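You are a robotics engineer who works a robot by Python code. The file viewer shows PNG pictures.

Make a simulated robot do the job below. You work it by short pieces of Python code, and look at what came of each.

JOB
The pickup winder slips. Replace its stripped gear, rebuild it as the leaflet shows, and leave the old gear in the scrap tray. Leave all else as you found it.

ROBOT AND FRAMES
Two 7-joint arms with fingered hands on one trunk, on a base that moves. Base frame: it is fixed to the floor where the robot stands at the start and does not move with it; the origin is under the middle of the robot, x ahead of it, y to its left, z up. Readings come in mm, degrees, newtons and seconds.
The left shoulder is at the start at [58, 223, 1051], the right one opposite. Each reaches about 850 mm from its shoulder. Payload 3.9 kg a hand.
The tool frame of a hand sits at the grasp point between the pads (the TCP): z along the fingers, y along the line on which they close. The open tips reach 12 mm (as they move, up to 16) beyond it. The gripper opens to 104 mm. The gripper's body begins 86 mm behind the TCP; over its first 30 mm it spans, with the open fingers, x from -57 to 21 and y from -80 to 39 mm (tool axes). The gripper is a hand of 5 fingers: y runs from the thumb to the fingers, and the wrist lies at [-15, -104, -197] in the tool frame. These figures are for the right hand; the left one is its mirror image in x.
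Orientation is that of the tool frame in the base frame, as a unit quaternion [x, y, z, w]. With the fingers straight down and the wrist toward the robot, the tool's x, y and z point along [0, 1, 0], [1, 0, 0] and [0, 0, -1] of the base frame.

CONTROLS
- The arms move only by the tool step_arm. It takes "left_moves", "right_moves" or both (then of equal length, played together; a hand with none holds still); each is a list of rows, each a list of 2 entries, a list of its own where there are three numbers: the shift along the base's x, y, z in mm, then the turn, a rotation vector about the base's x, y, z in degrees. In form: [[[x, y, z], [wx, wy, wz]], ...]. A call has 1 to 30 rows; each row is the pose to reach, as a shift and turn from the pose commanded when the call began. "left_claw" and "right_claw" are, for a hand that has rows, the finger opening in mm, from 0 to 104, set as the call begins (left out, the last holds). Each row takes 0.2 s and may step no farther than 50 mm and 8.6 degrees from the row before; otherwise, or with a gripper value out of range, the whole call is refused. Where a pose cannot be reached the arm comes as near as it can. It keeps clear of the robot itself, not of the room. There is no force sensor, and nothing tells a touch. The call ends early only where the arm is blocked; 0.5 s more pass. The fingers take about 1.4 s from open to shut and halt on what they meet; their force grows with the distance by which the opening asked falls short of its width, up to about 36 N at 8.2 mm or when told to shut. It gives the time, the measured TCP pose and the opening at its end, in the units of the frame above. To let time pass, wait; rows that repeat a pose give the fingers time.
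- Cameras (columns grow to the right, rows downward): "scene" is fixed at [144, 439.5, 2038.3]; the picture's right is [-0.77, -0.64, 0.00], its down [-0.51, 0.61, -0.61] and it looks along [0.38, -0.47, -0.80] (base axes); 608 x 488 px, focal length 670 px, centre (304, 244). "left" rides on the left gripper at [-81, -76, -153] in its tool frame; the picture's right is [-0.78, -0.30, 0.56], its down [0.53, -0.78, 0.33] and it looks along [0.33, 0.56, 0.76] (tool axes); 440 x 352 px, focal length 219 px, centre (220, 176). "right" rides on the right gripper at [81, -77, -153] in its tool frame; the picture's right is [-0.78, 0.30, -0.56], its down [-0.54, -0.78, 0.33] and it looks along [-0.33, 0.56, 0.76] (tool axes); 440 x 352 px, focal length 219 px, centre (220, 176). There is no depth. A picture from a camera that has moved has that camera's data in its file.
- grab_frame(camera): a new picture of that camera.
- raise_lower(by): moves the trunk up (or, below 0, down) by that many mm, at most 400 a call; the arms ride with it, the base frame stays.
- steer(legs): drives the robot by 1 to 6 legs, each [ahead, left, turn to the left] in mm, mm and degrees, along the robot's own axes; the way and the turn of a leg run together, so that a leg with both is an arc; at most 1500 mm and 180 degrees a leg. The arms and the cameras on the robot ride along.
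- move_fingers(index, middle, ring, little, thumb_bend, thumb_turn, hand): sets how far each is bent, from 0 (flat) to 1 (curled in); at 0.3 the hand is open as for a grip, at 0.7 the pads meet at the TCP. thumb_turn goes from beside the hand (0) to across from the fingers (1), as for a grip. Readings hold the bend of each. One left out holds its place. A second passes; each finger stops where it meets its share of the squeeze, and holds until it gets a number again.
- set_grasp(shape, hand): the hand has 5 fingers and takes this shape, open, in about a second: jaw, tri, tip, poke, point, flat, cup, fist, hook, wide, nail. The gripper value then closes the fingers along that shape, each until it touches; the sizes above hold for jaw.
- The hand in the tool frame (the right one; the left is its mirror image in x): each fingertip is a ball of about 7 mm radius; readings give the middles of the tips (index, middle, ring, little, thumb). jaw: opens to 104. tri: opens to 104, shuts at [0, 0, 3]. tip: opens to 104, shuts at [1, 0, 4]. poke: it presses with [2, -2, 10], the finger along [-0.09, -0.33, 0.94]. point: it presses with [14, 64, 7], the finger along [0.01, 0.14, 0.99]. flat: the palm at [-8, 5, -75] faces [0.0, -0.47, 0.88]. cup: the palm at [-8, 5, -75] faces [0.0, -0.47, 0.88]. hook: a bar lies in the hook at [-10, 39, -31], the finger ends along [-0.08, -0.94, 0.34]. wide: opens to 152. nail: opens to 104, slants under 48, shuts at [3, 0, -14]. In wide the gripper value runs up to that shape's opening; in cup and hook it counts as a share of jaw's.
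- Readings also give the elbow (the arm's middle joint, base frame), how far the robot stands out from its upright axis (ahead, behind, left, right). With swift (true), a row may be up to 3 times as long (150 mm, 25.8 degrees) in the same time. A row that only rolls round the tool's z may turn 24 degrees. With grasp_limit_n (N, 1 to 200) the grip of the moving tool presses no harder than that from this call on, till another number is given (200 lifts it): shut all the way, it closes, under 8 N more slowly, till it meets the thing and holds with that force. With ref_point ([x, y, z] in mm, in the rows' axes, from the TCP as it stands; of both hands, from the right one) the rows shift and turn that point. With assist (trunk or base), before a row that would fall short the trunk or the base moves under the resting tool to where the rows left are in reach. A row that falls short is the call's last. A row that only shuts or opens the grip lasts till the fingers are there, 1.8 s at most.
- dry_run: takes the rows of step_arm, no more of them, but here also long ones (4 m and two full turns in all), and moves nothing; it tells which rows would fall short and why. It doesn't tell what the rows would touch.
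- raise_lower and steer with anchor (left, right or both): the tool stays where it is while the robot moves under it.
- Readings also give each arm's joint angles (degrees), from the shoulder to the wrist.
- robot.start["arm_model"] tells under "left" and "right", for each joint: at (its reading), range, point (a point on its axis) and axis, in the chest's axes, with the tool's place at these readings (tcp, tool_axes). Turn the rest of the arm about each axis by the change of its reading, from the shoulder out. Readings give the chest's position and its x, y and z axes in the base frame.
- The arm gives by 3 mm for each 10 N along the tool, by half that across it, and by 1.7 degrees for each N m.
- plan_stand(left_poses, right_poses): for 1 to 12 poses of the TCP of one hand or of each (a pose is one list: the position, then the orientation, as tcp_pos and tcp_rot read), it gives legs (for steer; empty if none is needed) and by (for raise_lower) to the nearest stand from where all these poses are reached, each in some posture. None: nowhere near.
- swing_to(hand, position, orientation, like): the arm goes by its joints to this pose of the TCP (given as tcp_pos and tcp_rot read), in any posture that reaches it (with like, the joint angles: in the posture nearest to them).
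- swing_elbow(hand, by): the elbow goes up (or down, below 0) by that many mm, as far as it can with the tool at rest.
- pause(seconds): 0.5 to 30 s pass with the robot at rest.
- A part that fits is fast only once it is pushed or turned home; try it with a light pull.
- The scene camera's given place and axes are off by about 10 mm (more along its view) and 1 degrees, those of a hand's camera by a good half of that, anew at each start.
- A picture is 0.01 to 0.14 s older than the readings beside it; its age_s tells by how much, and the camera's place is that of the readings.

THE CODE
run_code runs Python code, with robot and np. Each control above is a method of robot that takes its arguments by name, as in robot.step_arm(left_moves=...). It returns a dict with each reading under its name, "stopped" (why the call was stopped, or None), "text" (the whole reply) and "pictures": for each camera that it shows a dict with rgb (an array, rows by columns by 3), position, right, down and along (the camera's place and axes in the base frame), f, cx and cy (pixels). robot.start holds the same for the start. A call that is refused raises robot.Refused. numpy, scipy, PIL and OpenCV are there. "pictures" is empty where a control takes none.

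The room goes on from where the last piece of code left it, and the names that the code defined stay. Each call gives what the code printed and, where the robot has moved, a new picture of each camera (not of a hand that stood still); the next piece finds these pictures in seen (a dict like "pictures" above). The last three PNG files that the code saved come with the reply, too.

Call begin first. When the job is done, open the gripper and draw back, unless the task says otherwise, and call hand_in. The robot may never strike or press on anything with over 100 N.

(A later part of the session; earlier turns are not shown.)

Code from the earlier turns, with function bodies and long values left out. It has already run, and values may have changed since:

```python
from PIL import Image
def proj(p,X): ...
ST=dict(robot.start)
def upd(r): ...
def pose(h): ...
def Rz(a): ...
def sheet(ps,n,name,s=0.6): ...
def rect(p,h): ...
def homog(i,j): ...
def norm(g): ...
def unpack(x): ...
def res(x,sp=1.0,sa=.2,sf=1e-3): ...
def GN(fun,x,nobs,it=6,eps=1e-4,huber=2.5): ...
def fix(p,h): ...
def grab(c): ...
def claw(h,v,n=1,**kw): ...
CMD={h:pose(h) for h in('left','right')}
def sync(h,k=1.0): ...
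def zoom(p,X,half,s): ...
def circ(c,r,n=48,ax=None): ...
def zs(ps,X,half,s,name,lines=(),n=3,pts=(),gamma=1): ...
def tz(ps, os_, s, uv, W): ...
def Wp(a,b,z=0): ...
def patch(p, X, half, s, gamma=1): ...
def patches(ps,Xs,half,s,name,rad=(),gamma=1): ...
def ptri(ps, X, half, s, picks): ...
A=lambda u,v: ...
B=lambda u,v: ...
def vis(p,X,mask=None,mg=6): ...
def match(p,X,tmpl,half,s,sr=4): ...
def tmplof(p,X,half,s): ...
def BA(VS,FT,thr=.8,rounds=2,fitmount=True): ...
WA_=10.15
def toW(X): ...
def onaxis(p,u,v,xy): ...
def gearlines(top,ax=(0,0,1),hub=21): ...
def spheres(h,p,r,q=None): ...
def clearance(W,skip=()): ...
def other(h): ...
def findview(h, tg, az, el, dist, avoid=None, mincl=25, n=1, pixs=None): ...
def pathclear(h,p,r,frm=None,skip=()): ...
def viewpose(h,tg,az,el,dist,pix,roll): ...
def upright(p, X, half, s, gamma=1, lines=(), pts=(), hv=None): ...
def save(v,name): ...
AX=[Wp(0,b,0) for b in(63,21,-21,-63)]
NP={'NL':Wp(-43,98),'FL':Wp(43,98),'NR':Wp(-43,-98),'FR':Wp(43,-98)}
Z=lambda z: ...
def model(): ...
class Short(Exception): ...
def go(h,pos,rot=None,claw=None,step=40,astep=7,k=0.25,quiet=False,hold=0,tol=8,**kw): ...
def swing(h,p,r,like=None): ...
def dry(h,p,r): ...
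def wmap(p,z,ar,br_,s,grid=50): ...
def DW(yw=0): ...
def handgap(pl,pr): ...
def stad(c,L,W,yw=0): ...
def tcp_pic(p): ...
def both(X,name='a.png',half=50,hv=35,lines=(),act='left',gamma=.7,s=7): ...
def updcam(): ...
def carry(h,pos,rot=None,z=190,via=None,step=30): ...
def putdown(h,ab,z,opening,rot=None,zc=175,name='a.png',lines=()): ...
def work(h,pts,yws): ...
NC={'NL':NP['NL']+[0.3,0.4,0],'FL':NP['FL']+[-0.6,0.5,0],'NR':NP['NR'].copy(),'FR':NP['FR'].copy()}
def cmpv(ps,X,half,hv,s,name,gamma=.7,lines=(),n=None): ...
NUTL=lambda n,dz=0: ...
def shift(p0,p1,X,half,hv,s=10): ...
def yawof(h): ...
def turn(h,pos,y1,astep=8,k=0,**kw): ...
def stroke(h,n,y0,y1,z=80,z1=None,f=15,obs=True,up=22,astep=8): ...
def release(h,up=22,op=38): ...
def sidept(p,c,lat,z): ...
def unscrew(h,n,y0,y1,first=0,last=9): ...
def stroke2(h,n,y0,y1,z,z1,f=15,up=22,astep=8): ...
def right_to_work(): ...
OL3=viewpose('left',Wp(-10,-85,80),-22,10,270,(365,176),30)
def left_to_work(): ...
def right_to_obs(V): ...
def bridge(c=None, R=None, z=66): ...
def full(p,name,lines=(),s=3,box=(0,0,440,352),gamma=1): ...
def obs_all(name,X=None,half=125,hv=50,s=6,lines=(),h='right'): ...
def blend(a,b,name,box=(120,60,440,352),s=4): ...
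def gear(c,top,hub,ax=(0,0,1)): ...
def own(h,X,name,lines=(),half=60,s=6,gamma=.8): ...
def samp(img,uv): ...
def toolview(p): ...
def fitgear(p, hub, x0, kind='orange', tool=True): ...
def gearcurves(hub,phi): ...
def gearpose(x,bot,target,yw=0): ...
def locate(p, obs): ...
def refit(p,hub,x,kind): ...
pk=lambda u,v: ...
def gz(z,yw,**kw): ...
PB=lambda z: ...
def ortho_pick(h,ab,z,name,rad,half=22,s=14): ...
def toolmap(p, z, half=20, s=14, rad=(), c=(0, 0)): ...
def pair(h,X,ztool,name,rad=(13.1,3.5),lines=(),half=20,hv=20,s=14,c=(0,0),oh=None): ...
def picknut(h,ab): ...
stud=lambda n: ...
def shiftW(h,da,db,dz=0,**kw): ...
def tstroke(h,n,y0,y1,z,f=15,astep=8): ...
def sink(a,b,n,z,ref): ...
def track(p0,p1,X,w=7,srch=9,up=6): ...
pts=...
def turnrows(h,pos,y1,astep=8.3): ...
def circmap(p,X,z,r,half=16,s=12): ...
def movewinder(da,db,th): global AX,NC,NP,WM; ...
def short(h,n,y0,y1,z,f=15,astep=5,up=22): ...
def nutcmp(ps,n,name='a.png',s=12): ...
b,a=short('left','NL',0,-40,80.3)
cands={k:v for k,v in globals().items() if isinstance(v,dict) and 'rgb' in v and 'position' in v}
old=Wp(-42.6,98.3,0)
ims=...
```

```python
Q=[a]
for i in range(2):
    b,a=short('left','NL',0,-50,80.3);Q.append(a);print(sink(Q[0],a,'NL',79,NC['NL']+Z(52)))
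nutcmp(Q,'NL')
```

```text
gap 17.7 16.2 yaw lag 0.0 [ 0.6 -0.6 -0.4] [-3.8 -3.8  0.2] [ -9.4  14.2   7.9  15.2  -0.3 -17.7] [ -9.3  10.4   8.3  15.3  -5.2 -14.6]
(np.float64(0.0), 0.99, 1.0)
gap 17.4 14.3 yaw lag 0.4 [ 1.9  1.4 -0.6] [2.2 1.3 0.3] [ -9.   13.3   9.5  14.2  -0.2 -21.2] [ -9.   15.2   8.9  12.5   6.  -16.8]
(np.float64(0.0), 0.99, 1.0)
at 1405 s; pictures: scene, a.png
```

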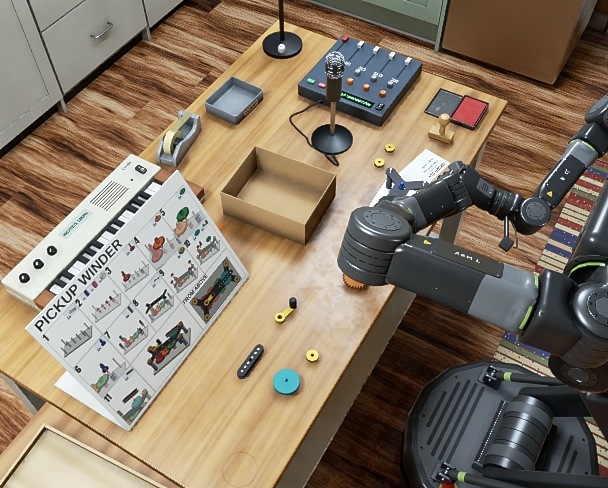

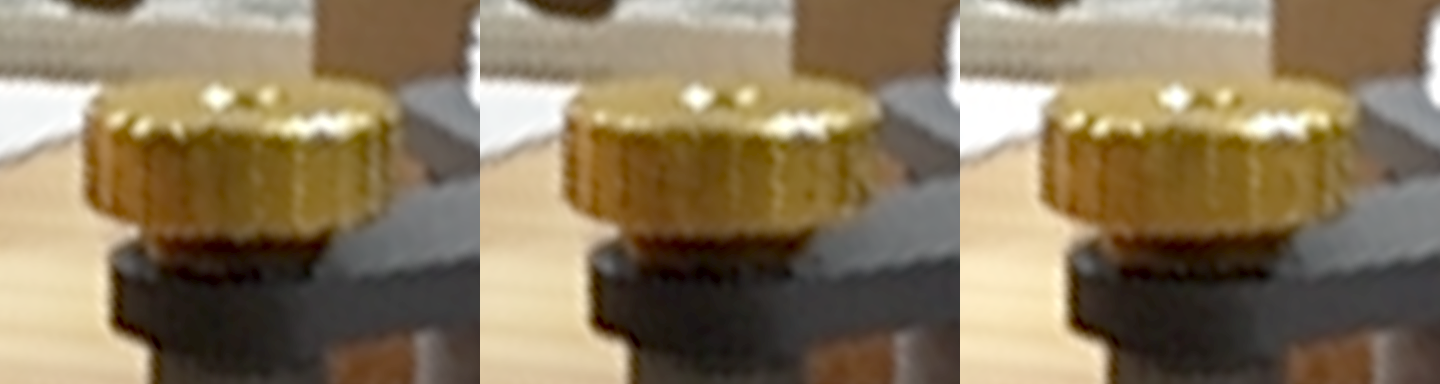

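```python
b,a=short('left','NL',-10,-30,80.3,f=26,astep=3);print(sink(Q[0],a,'NL',79,NC['NL']+Z(52)))
nutcmp([b,a],'NL')
for k in ('NLpost','FL','NR','bg_mix'): print(k,track(b,a,pts[k])[1:])
```

```text
gap 21.1 15.9 yaw lag 0.2 [1.  1.5 0.8] [-0.3  0.2 -0.2] [ -8.4  14.1   9.1  15.8   0.1 -21.2] [ -8.4  14.1  10.8  13.1  -4.5 -17.1]
(np.float64(0.0), 0.98, 1.0)
NLpost (array([0.2, 0. ]), np.float32(0.980707))
FL (array([ 0. , -0.2]), np.float32(0.97430915))
NR (array([ 0. , -0.2]), np.float32(0.973999))
bg_mix (array([ 0. , -0.2]), np.float32(0.9799055))
at 1414 s; pictures: scene, left, a.png
```

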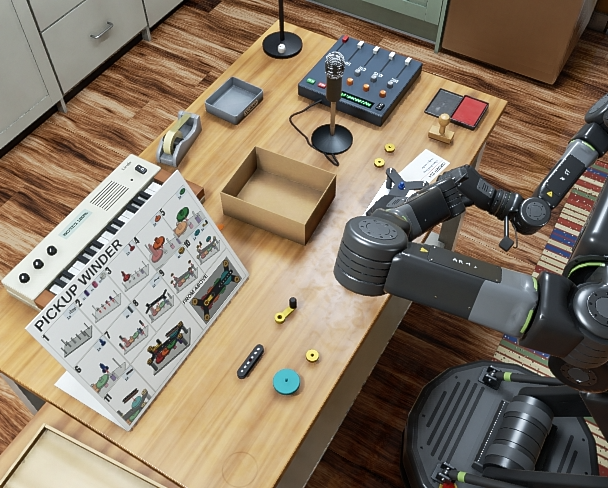

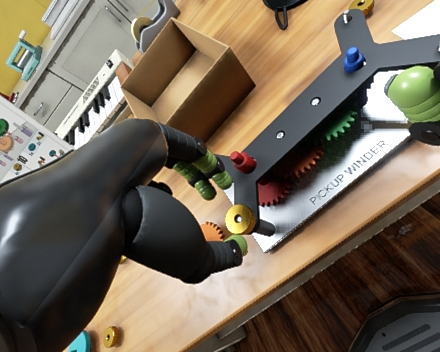

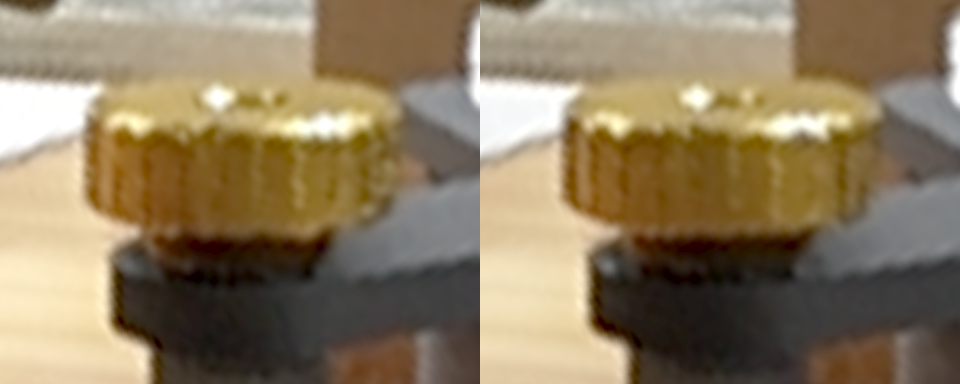

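```python
go('left',Wp(-40,110,140),DW(0),step=20,quiet=True)
go('left',Wp(-25,395,140),DW(0),step=35,quiet=True)
go('left',Wp(-25,395,48),DW(0),claw=38,step=20)
q=ortho_pick('left',(-25,395),13.2,'a.png',[13.1,3.3])
```

```text
left W [-24.9 395.1  48.2] err [0.1 0.1 0.2] ang [-0.1  0.2 -0.2] gap 38.9 q [  94   65 -123  118   33  -49   82]
at 1419 s; pictures: scene, left, a.png
```

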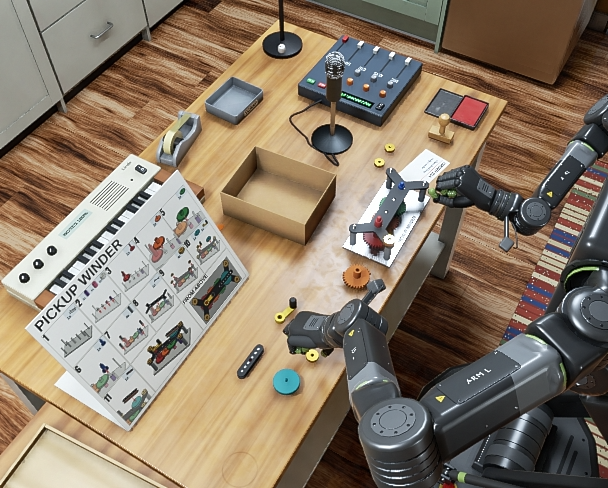

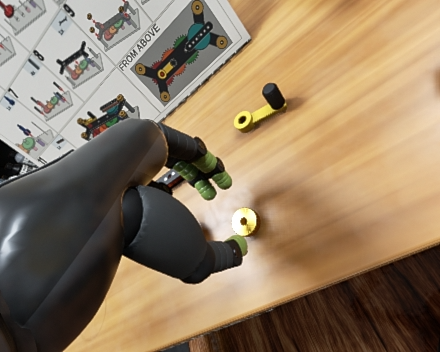

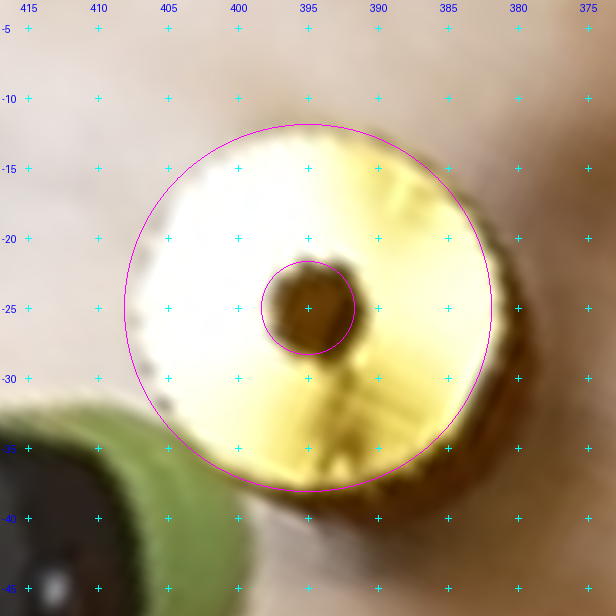

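```python
picknut('left',(-25.3,394.2))
go('left',Wp(-25,395,120),step=15,quiet=True)
go('left',Wp(30,130,120),step=25,quiet=True)
turn('left',NC['FL']+Z(110),60,k=.25);print(ST['left_joint angles'])
go('left',NC['FL']+Z(93),step=6)
a,o=pair('left',NC['FL']+Z(83),0,'a.png',lines=stud('FL'))
```

```text
21.2 [[-7.2, 15.4, 2.7], [9.6, 18.3, 3.2], [24.6, -5.4, -66.4], [36.9, -7.1, -70.3], [0.2, -16.2, 3.0]]
[86.9, -2.5, -101.9, 71.9, 63.8, -104.5, 135.2]
left W [ 38.1 100.3  93.3] err [0.  0.3 0.3] ang [0.  0.2 0.1] gap 20.6 q [  84   -2 -100   71   60 -105  135]
a.png cmd [ 38.  100.   93.1] pic-cmd [-0.3  0.1 -1.1] gap 20.6 [16.6, 18.1, -15.8]
at 1434 s; pictures: scene, left, a.png
```

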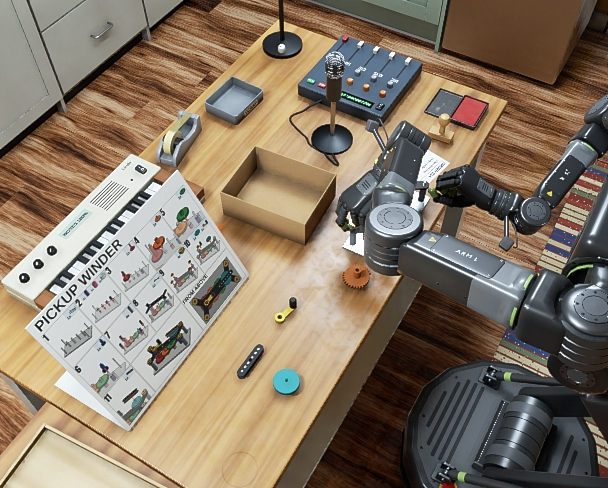

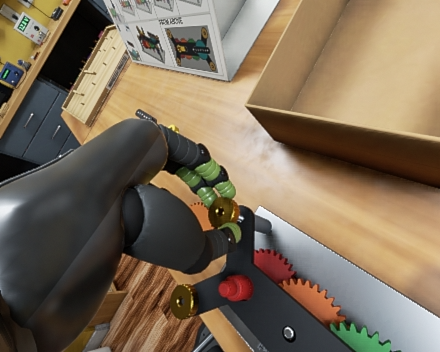

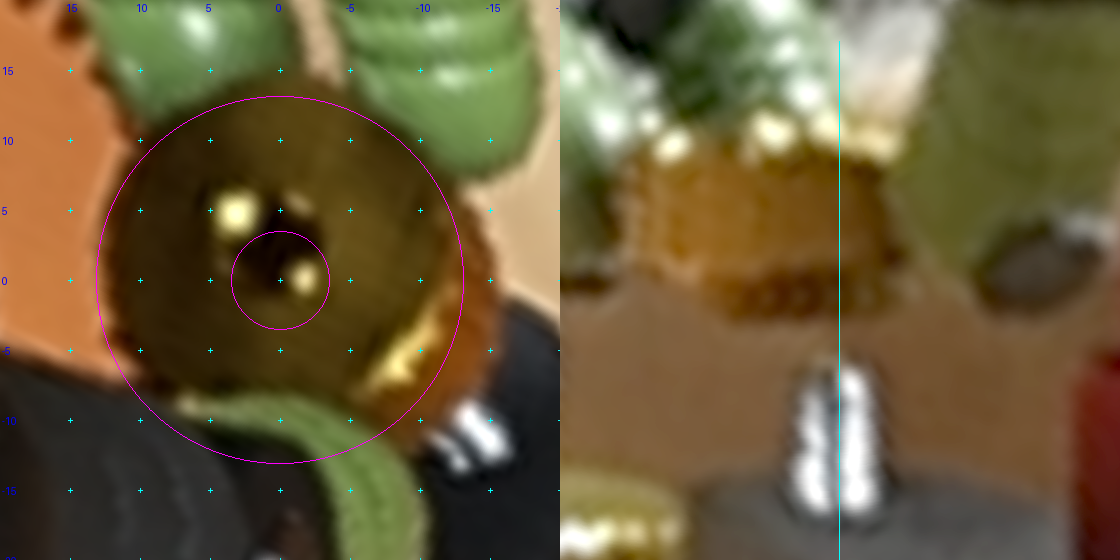

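```python
shiftW('left',-0.6,-2.3,-2.5)
a,o=pair('left',NC['FL']+Z(80),0,'a.png',lines=stud('FL'))
Image.fromarray(circmap(a,NC['FL'],66,[11,3.3],half=25,s=12)).save('b.png')
```

```text
a.png cmd [37.4 97.7 90.6] pic-cmd [-0.6 -0.4  0.3] gap 20.3 [16.6, 18.1, -15.8]
at 1434 s; pictures: scene, a.png, b.png
```

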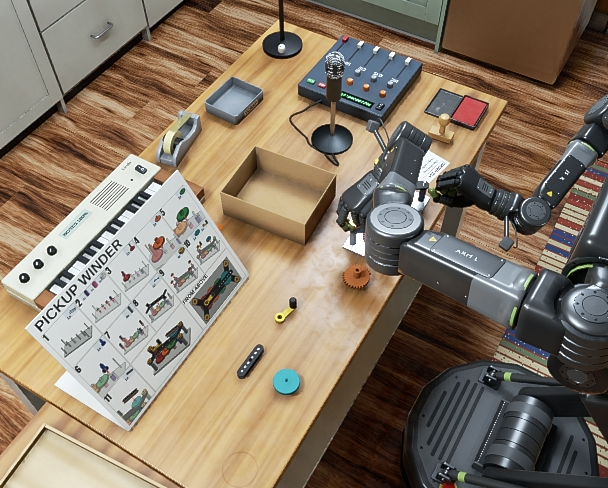

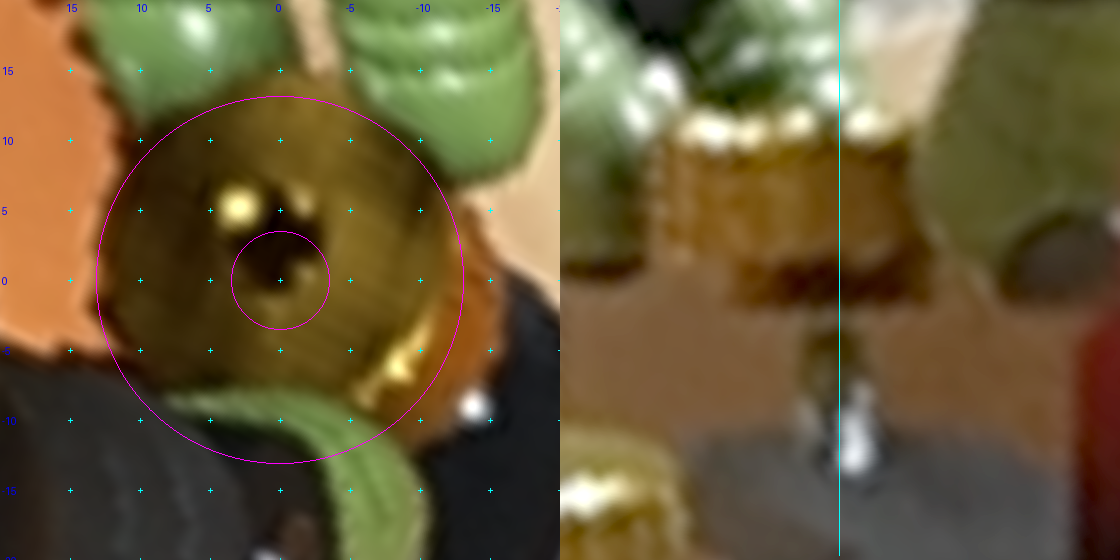

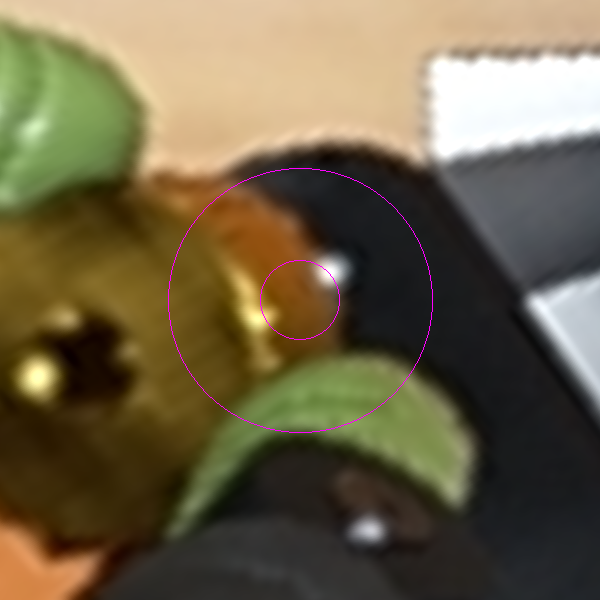

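```python
ims=[]
for dz in (4,1,1):
    shiftW('left',0,0,dz);a=grab('left');tp,tr=tcp_pic(a)
    nutc=tp+tr.apply([0.3,2.6,0])
    ims.append(upright(a,NC['FL']+Z(80),20,12,gamma=.7,hv=22,lines=stud('FL')+[circ(nutc,13.1),circ(nutc,3.3),np.array([nutc,nutc-Z(30)])])['rgb']);print(toW(nutc),Rz(-WA_).apply(tp-CMD['left'][0]))
Image.fromarray(np.hstack(ims)).save('a.png')
```

```text
[37.6 99.4 94.6] [-0.9 -0.8  0.1]
[37.3 99.3 94.1] [-1.1 -0.8 -1.5]
[ 37.9 101.5  95.5] [-0.6  1.3 -1.1]
at 1436 s; pictures: scene, left, a.png
```

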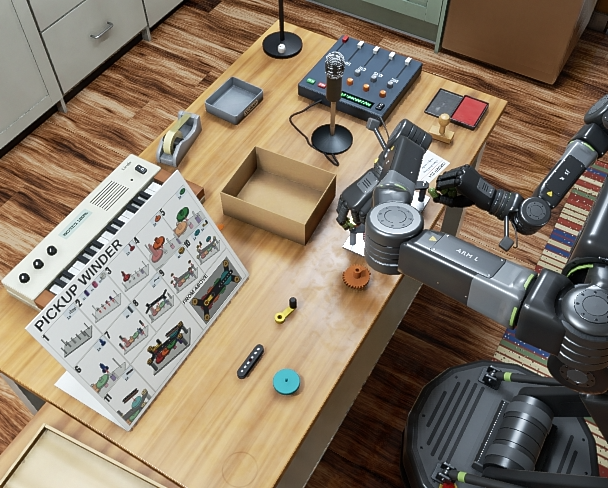

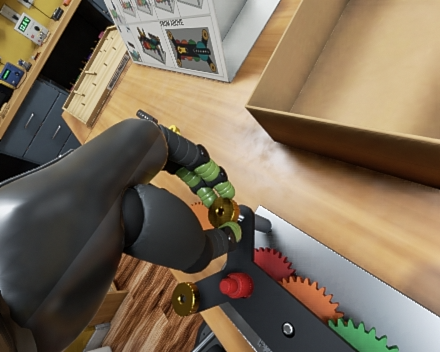

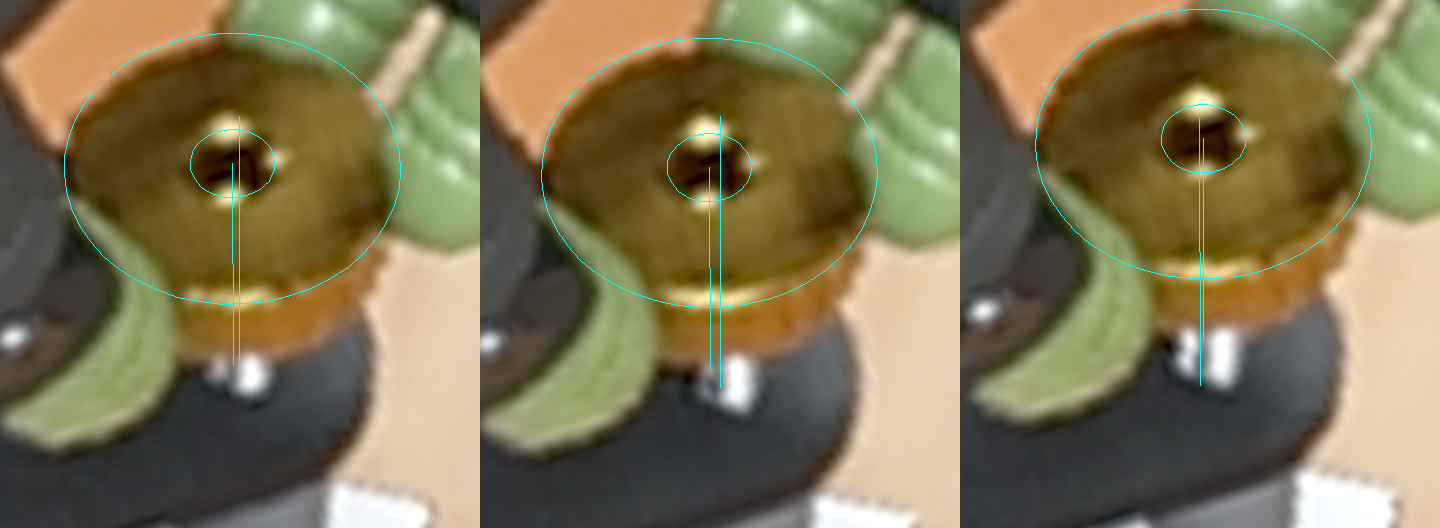

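```python
shiftW('left',0.6,0.2,-6)
w=toW(CMD['left'][0]);print(w)
go('left',Wp(w[0],w[1],85.5),step=0.7,k=0,quiet=True);o1_=grab('right')
go('left',Wp(w[0],w[1],82.5),step=0.7,k=0,quiet=True)
a,o=pair('left',NC['FL']+Z(77),0,'a.png',lines=stud('FL'))
Image.fromarray(np.hstack([upright(t,NC['FL']+Z(76),20,12,gamma=.6,hv=18)['rgb'] for t in (o1_,o)])).save('b.png')
```

```text
[38.  97.9 90.6]
a.png cmd [38.  97.9 82.5] pic-cmd [ 0.3 -0.8  0. ] gap 19.0 [16.1, 17.9, -15.2]
at 1440 s; pictures: scene, left, a.png, b.png
```

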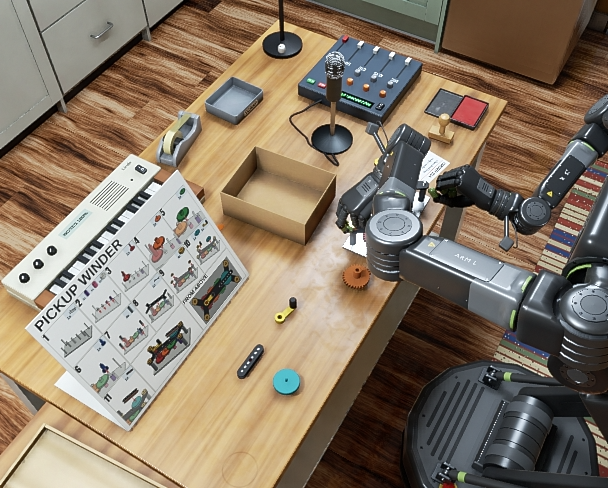

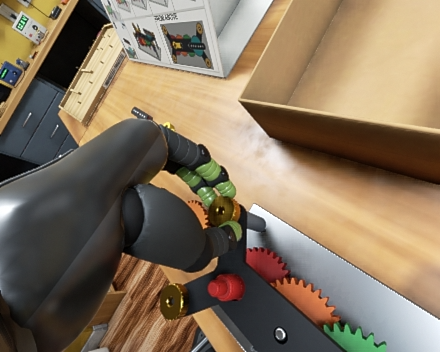

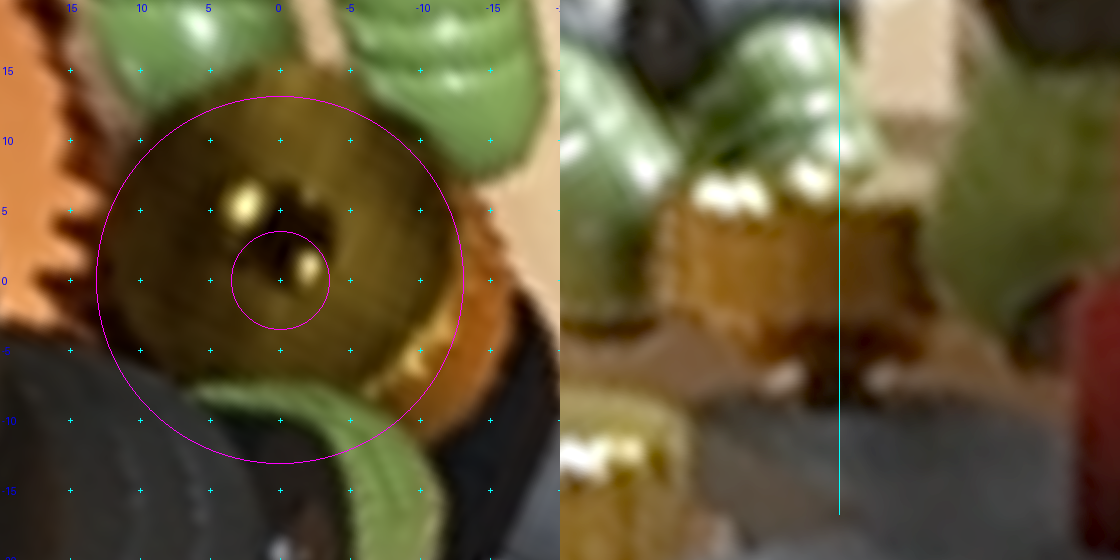

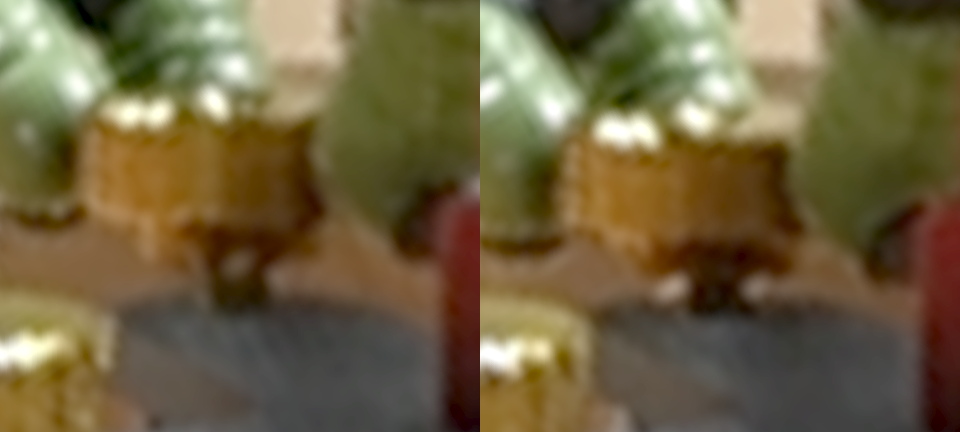

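```python
turn('left',NC['FL']+Z(82),-120,astep=7);print(ST['left_finger_gap'],pose('left')[0]-CMD['left'][0],ST['left_joint angles'])
T=[release('left')]
for z in (82,81.5):
    T.append(tstroke('left','FL',60,-120,z))
    print(sink(T[0],T[-1],'FL',80,NC['FL']+Z(58)))
nutcmp(T,'FL')
```

```text
20.3 [ 0.7  2.1 -0.4] [80.0, 11.5, -92.3, 54.0, 121.2, -73.2, -85.2]
gap 18.4 yaw lag 0.3 [ 0.8  0.6 -0.2] (np.float64(-0.4), 0.97, 0.97)
gap 16.0 yaw lag -0.2 [-0.4 -0.4  0.9] (np.float64(-1.0), 0.87, 0.98)
at 1479 s; pictures: scene, left, a.png
```

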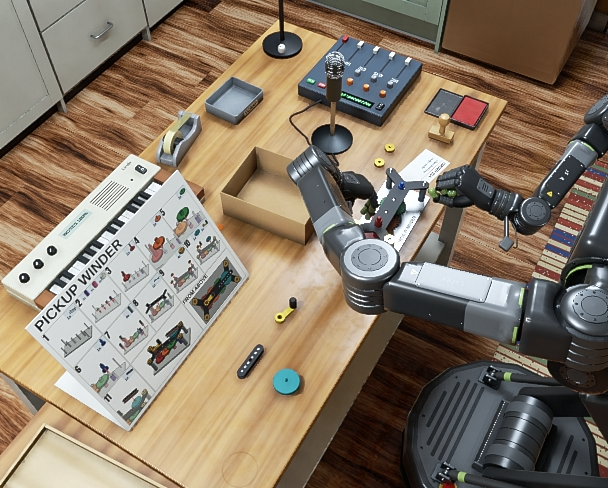

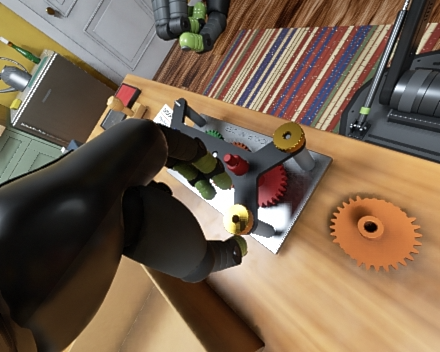

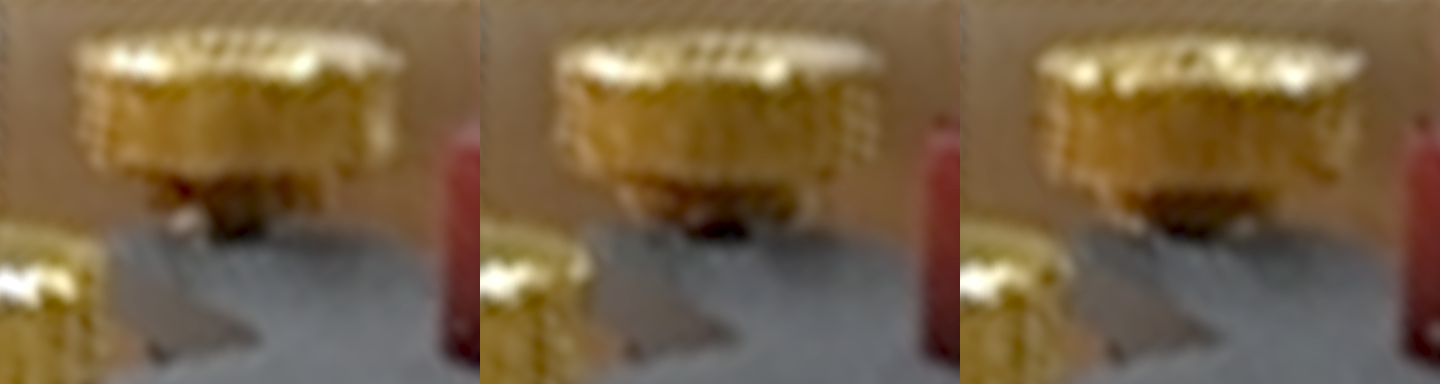

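```python
for z in (81,80.7,80.5,80.5):
    T.append(tstroke('left','FL',60,-120,z))
    print(sink(T[0],T[-1],'FL',80,NC['FL']+Z(58)))
nutcmp(T[-3:],'FL')
```

```text
gap 17.0 yaw lag 0.3 [0.7 1.2 0.4] (np.float64(-1.5), 0.96, 0.98)
gap 16.8 yaw lag 0.2 [-0.2 -0.3  1.3] (np.float64(-1.9), 0.95, 0.98)
gap 18.3 yaw lag -0.2 [ 1.2 -0.2  0.8] (np.float64(-2.6), 0.86, 0.79)
gap 17.9 yaw lag 0.0 [-0.2 -0.3  0. ] (np.float64(-2.7), 0.91, 0.95)
at 1538 s; pictures: scene, a.png
```

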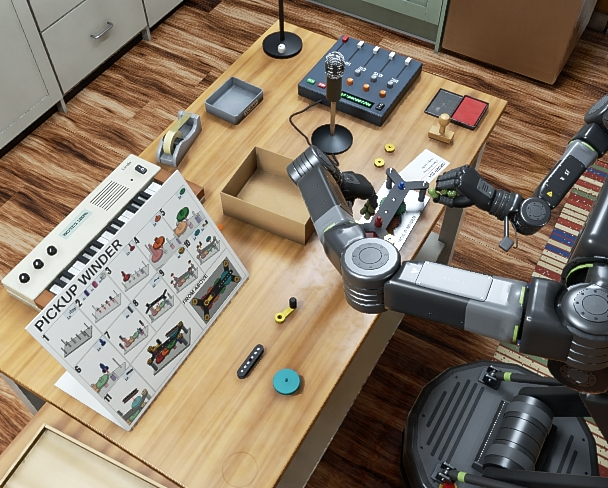

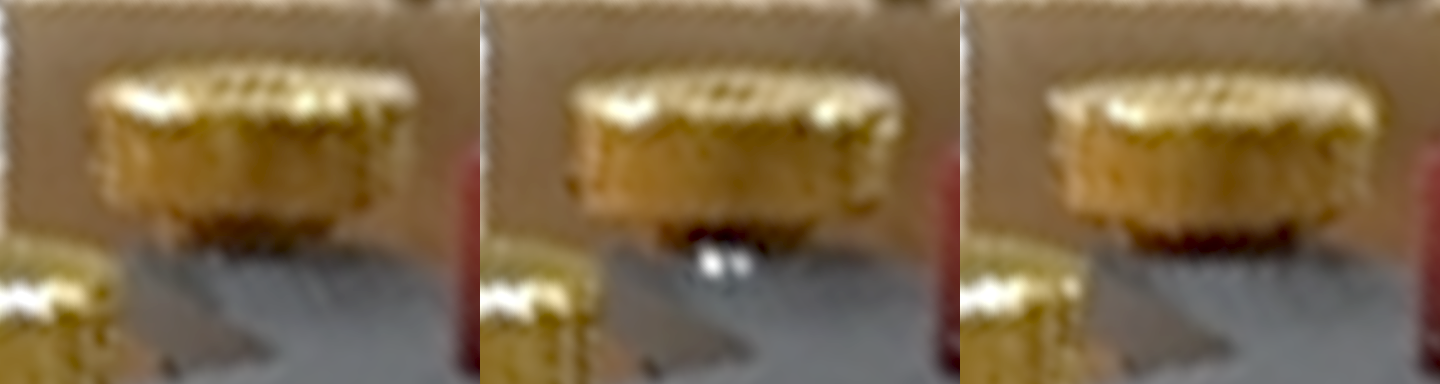

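```python
def nip(h,n,y0,y1,z,f=15,inc=30,up=22):
    c=NC[n]
    turn(h,c+Z(z+up),y0,astep=8.3,k=0.15)
    go(h,c+Z(z),DW(y0),step=12,k=0,quiet=True)
    claw(h,0,1,grasp_limit_n=f)
    y=y0;slip=False;log=[]
    while y>y1+1:
        y=max(y1,y-inc)
        go(h,c+Z(z),DW(y),astep=6,k=0,quiet=True,tol=20)
        e=pose(h)[0]-CMD[h][0];ft=np.array(ST[h+'_fingertips']);lag=(pose(h)[1]*CMD[h][1].inv()).as_rotvec(degrees=True)[2]
        log.append(f"{y}: e{np.linalg.norm(e):.1f} tx{ft[4,0]:.1f} g{ST[h+'_finger_gap']} l{lag:.1f}")
        if np.linalg.norm(e)>3.8 or abs(ft[4,0])>4.5 or ST[h+'_finger_gap']<14.5: slip=True;break
    print(' | '.join(log),'SLIP' if slip else '')
    return release(h),slip
for i in range(2):
    t,s_=nip('left','FL',60,-120,80.3);T.append(t);print(sink(T[0],T[-1],'FL',80,NC['FL']+Z(58)))
    if s_: break
nutcmp(T[-3:],'FL')
```

```text
30: e1.3 tx0.2 g16.6 l0.1 | 0: e0.8 tx1.3 g16.3 l-0.0 | -30: e1.0 tx1.3 g16.4 l0.1 | -60: e0.9 tx0.2 g17.4 l-0.0 | -90: e0.7 tx0.2 g17.5 l0.2 | -120: e1.0 tx-1.0 g16.5 l0.4 
(np.float64(-3.4), 0.94, 0.96)
30: e1.9 tx-1.4 g18.2 l0.2 | 0: e2.1 tx-2.1 g18.3 l0.4 | -30: e4.1 tx8.3 g15.8 l0.2 SLIP
(np.float64(-3.4), 0.89, 0.78)
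at 1571 s; pictures: scene, left, a.png
```

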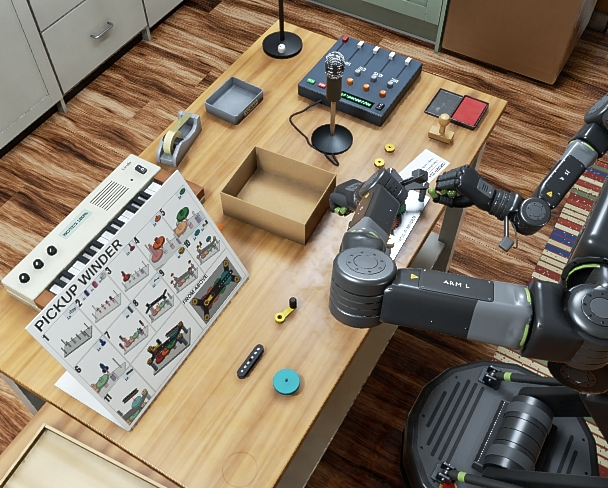

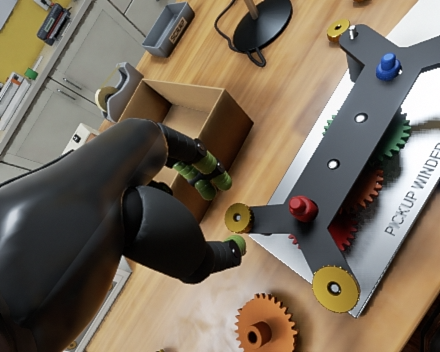

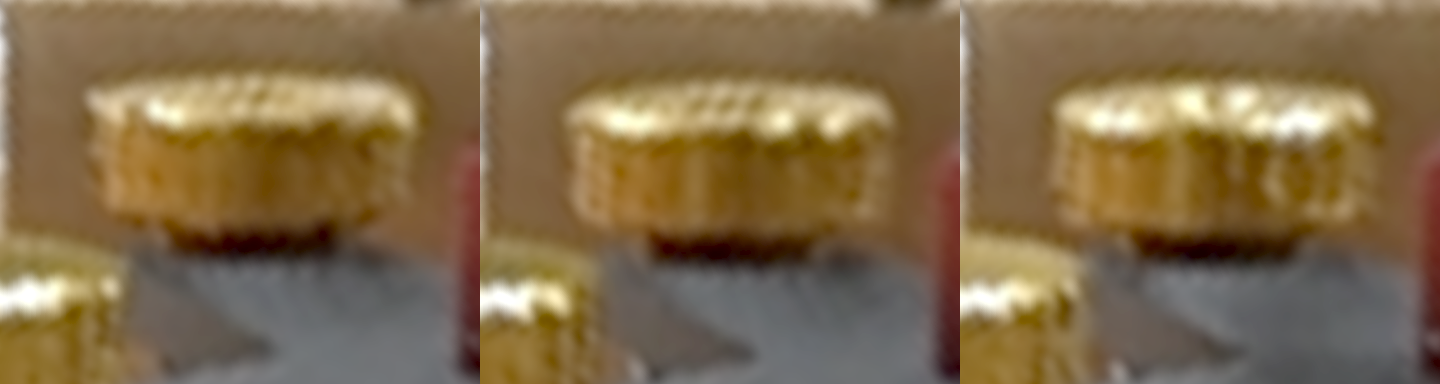

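```python
def confirm(h,n,y0,z=80.3,seq=((15,40),(26,20))):
    turn(h,NC[n]+Z(z+22),y0,astep=8.3,k=0.2)
    O=[grab(other(h))];W_=[grab(h)]
    for f,ang in seq:
        b,a=short(h,n,y0,y0-ang,z,f=f,astep=4);O.append(a);W_.append(grab(h))
    top=np.hstack([upright({**O[0],'rgb':t['rgb']},NC[n]+Z(72),18,12,gamma=.6,hv=13)['rgb'] for t in O])
    bot=np.hstack([upright(t,NC[n]+Z(76),18,12,gamma=.7,hv=18)['rgb'] for t in W_])
    Image.fromarray(np.vstack([top,bot])).save('a.png');return O,W_
O,W_=confirm('left','FL',0)
for k in ('NLpost','NR','red','bg_mix'): print(k,track(T[0],O[-1],pts[k])[1:])
```

```text
gap 17.9 16.8 yaw lag 0.3 [-0.8 -0.4  0.7] [ 3.   2.5 -1.8] [ -9.8  16.    8.8  15.    0.5 -18.2] [ -9.7  16.2   9.4  10.8   8.7 -12.6]
gap 20.3 16.8 yaw lag 0.4 [ 0.1 -1.1 -0.8] [-0.2 -0.3  0.4] [ -7.2  16.2   8.4  17.1  -0.8 -17.9] [ -8.6  15.7   9.9  15.1  -5.  -15.2]
NLpost (array([-0.8, -0.2]), np.float32(0.92980266))
NR (array([0., 0.]), np.float32(0.9738036))
red (array([-0.3,  0. ]), np.float32(0.98578256))
bg_mix (array([0., 0.]), np.float32(0.99211323))
at 1589 s; pictures: scene, left, a.png
```

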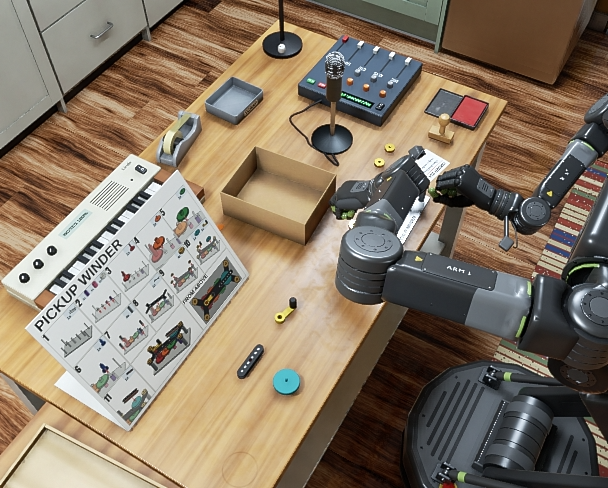

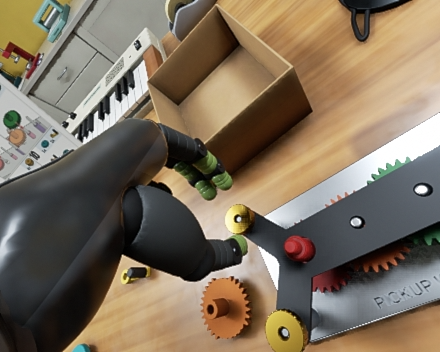

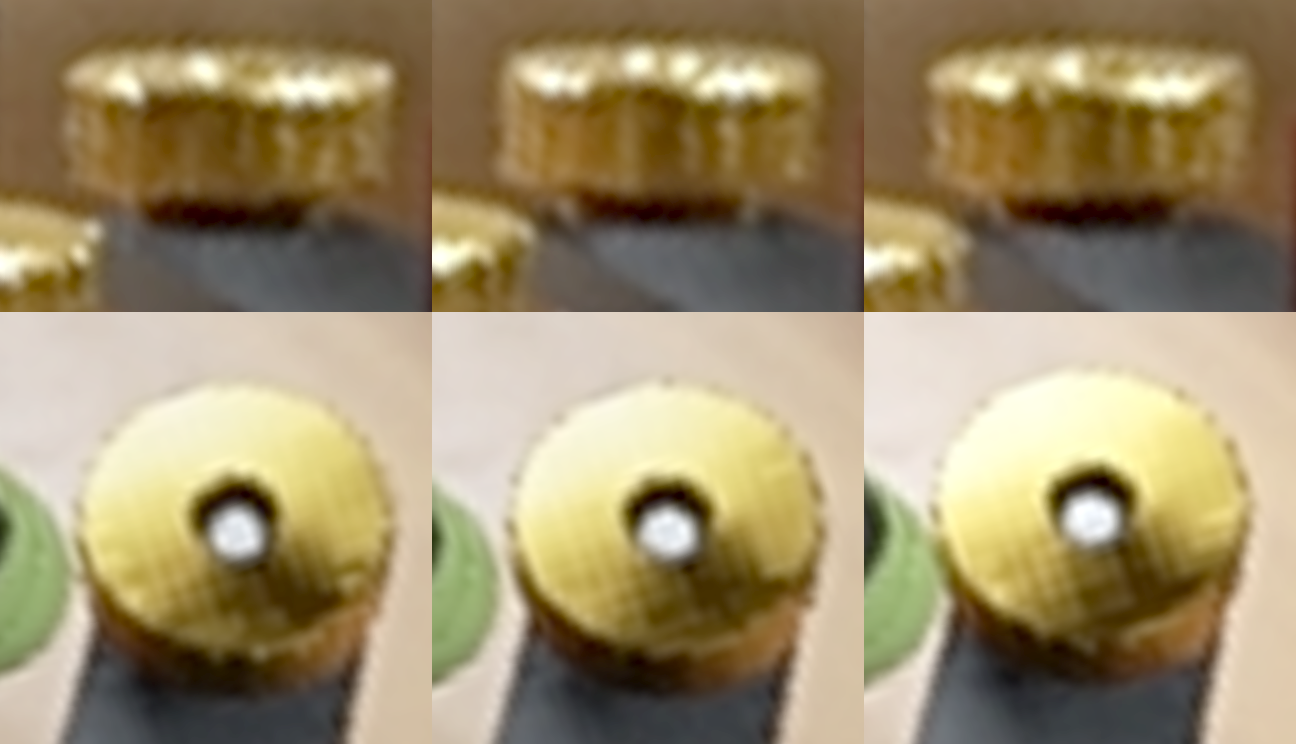

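```python
O,W_=confirm('left','FL',0,seq=((22,25),(22,25),(22,25)))
for k in ('NLpost','NR','red','bg_mix'): print(k,track(T[0],O[-1],pts[k])[1:])
print([sink(T[0],t,'FL',80,NC['FL']+Z(58)) for t in O])
```

```text
gap 15.5 13.9 yaw lag 0.7 [-0.4 -0.6 -0.9] [ 0.3  1.2 -0.1] [ -8.5  14.1   9.   15.7   0.2 -17.3] [ -8.8  14.2   9.2  13.7  -3.2 -18.2]
gap 17.3 17.4 yaw lag 0.4 [0.3 1.1 0.3] [ 1.4 -0.1  0. ] [ -9.1  13.5   9.1  13.9  -1.  -17. ] [ -9.5  14.8   8.8  13.5  -4.6 -17.2]
gap 18.5 17.2 yaw lag 0.3 [-0.3 -0.  -1. ] [ 0.   2.2 -0.1] [ -9.   15.   10.3  14.4  -1.1 -17.1] [ -8.4  14.9   8.6  14.2  -4.3 -17. ]
NLpost (array([ 1. , -0.2]), np.float32(0.96761435))
NR (array([ 0.3, -0.2]), np.float32(0.942245))
red (array([ 0.3, -0.2]), np.float32(0.982113))
bg_mix (array([ 0.2, -0.2]), np.float32(0.9749847))
[(np.float64(-3.3), 0.88, 0.87), (np.float64(-3.2), 0.87, 0.85), (np.float64(-3.3), 0.85, 0.82), (np.float64(-3.2), 0.85, 0.82)]
at 1616 s; pictures: scene, a.png
```

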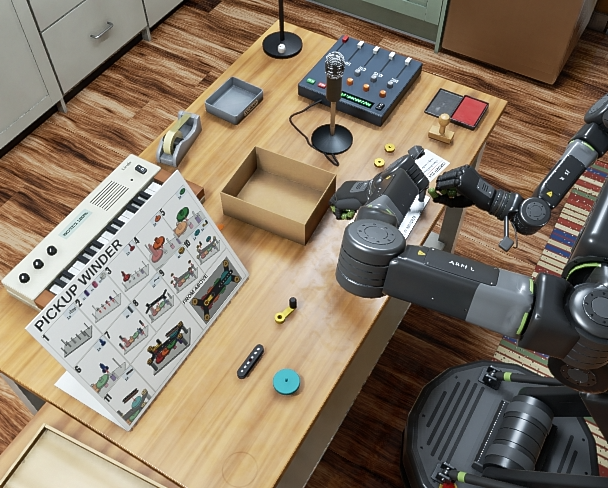

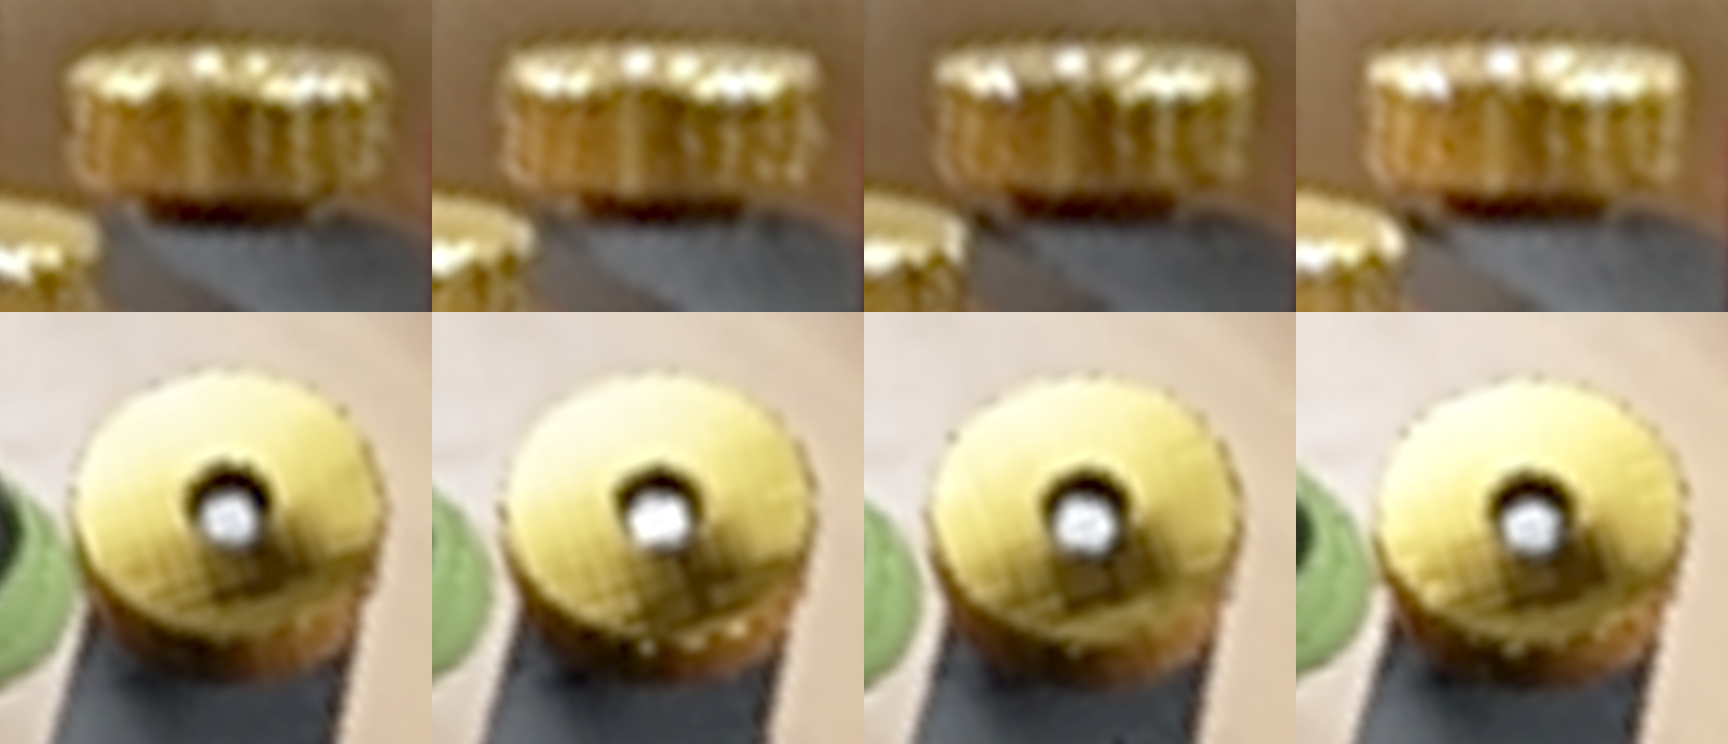

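```python
go('left',Wp(20,120,160),DW(0),step=20,quiet=True)
go('left',Wp(0,200,220),DW(0))
right_to_work()
upd(robot.set_grasp(shape='fist',hand='left'))
assert dry('left',Wp(0,150,210),OL3[1]);go('left',Wp(0,150,210),OL3[1],quiet=True)
print(toW(OL3[0]),pathclear('left',OL3[0]+Z(40),OL3[1]))
assert dry('left',OL3[0]+Z(40),OL3[1]);go('left',OL3[0]+Z(40),OL3[1],step=30,quiet=True)
go('left',*OL3,step=15)
```

```text
left W [  0.1 200.  220. ] err [0.1 0.  0. ] ang [-0.2  0.1  0.2] gap 37.9 q [ 108   35 -107  117   61  -74   90]
(np.float64(55.46436376451469), 'winder')
(np.float64(96.9818345779668), 'winder')
right W [  19.4 -151.   199.1] err [-0.4 -1.1 -0.9] ang [ 0.1  0.1 -0.1] gap 0.0 q [ 78  62 -75 116  56 -73  56]
[-72.6  55.4 121.9] (np.float64(56.05418222085075), 'winder')
left W [-73.1  55.1 120.6] err [-0.5 -0.5 -1.3] ang [ 0.2 -0.2  0.2] gap 0.0 q [  50   16 -111  111  -58  -97  100]
at 1632 s; pictures: scene, right, left
```

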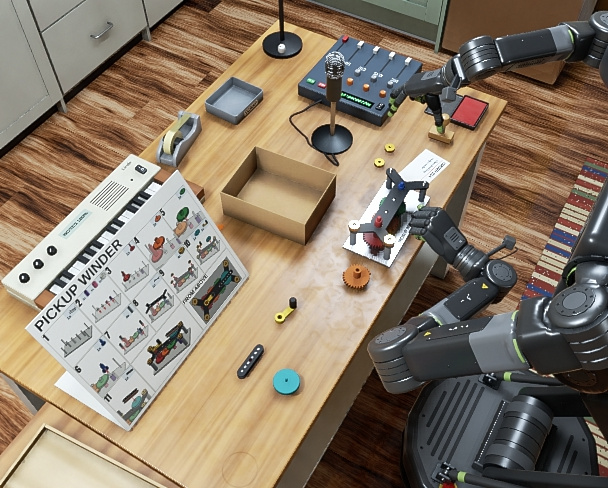

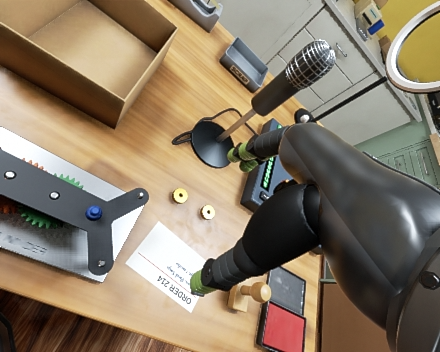

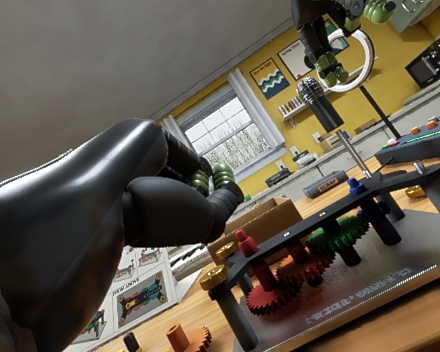

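```python
o=grab('left');print(proj(o,NC['NR']+Z(75)),proj(o,NC['FR']+Z(75)),toW(o['position']))
claw('right',38,2)
UR=[]
for w in [(0,-125,135),(15,-145,125),(-5,-105,140)]:
    go('right',Wp(*w),DW(0),step=20,quiet=True);UR.append(grab('right'))
items=[(NC['NR'],66,[11,3.3]),(NC['FR'],66,[11,3.3]),(AX[2],66,[3.3]),(AX[1],66,[3.3])]
Image.fromarray(np.vstack([np.hstack([circmap(u,X,z,r,half=17,s=10) for X,z,r in items]) for u in UR])).save('a.png')
```

```text
[418.3 162.4] [365.4 170.7] [-244.7   18.4  124.7]
at 1639 s; pictures: scene, right, a.png
```

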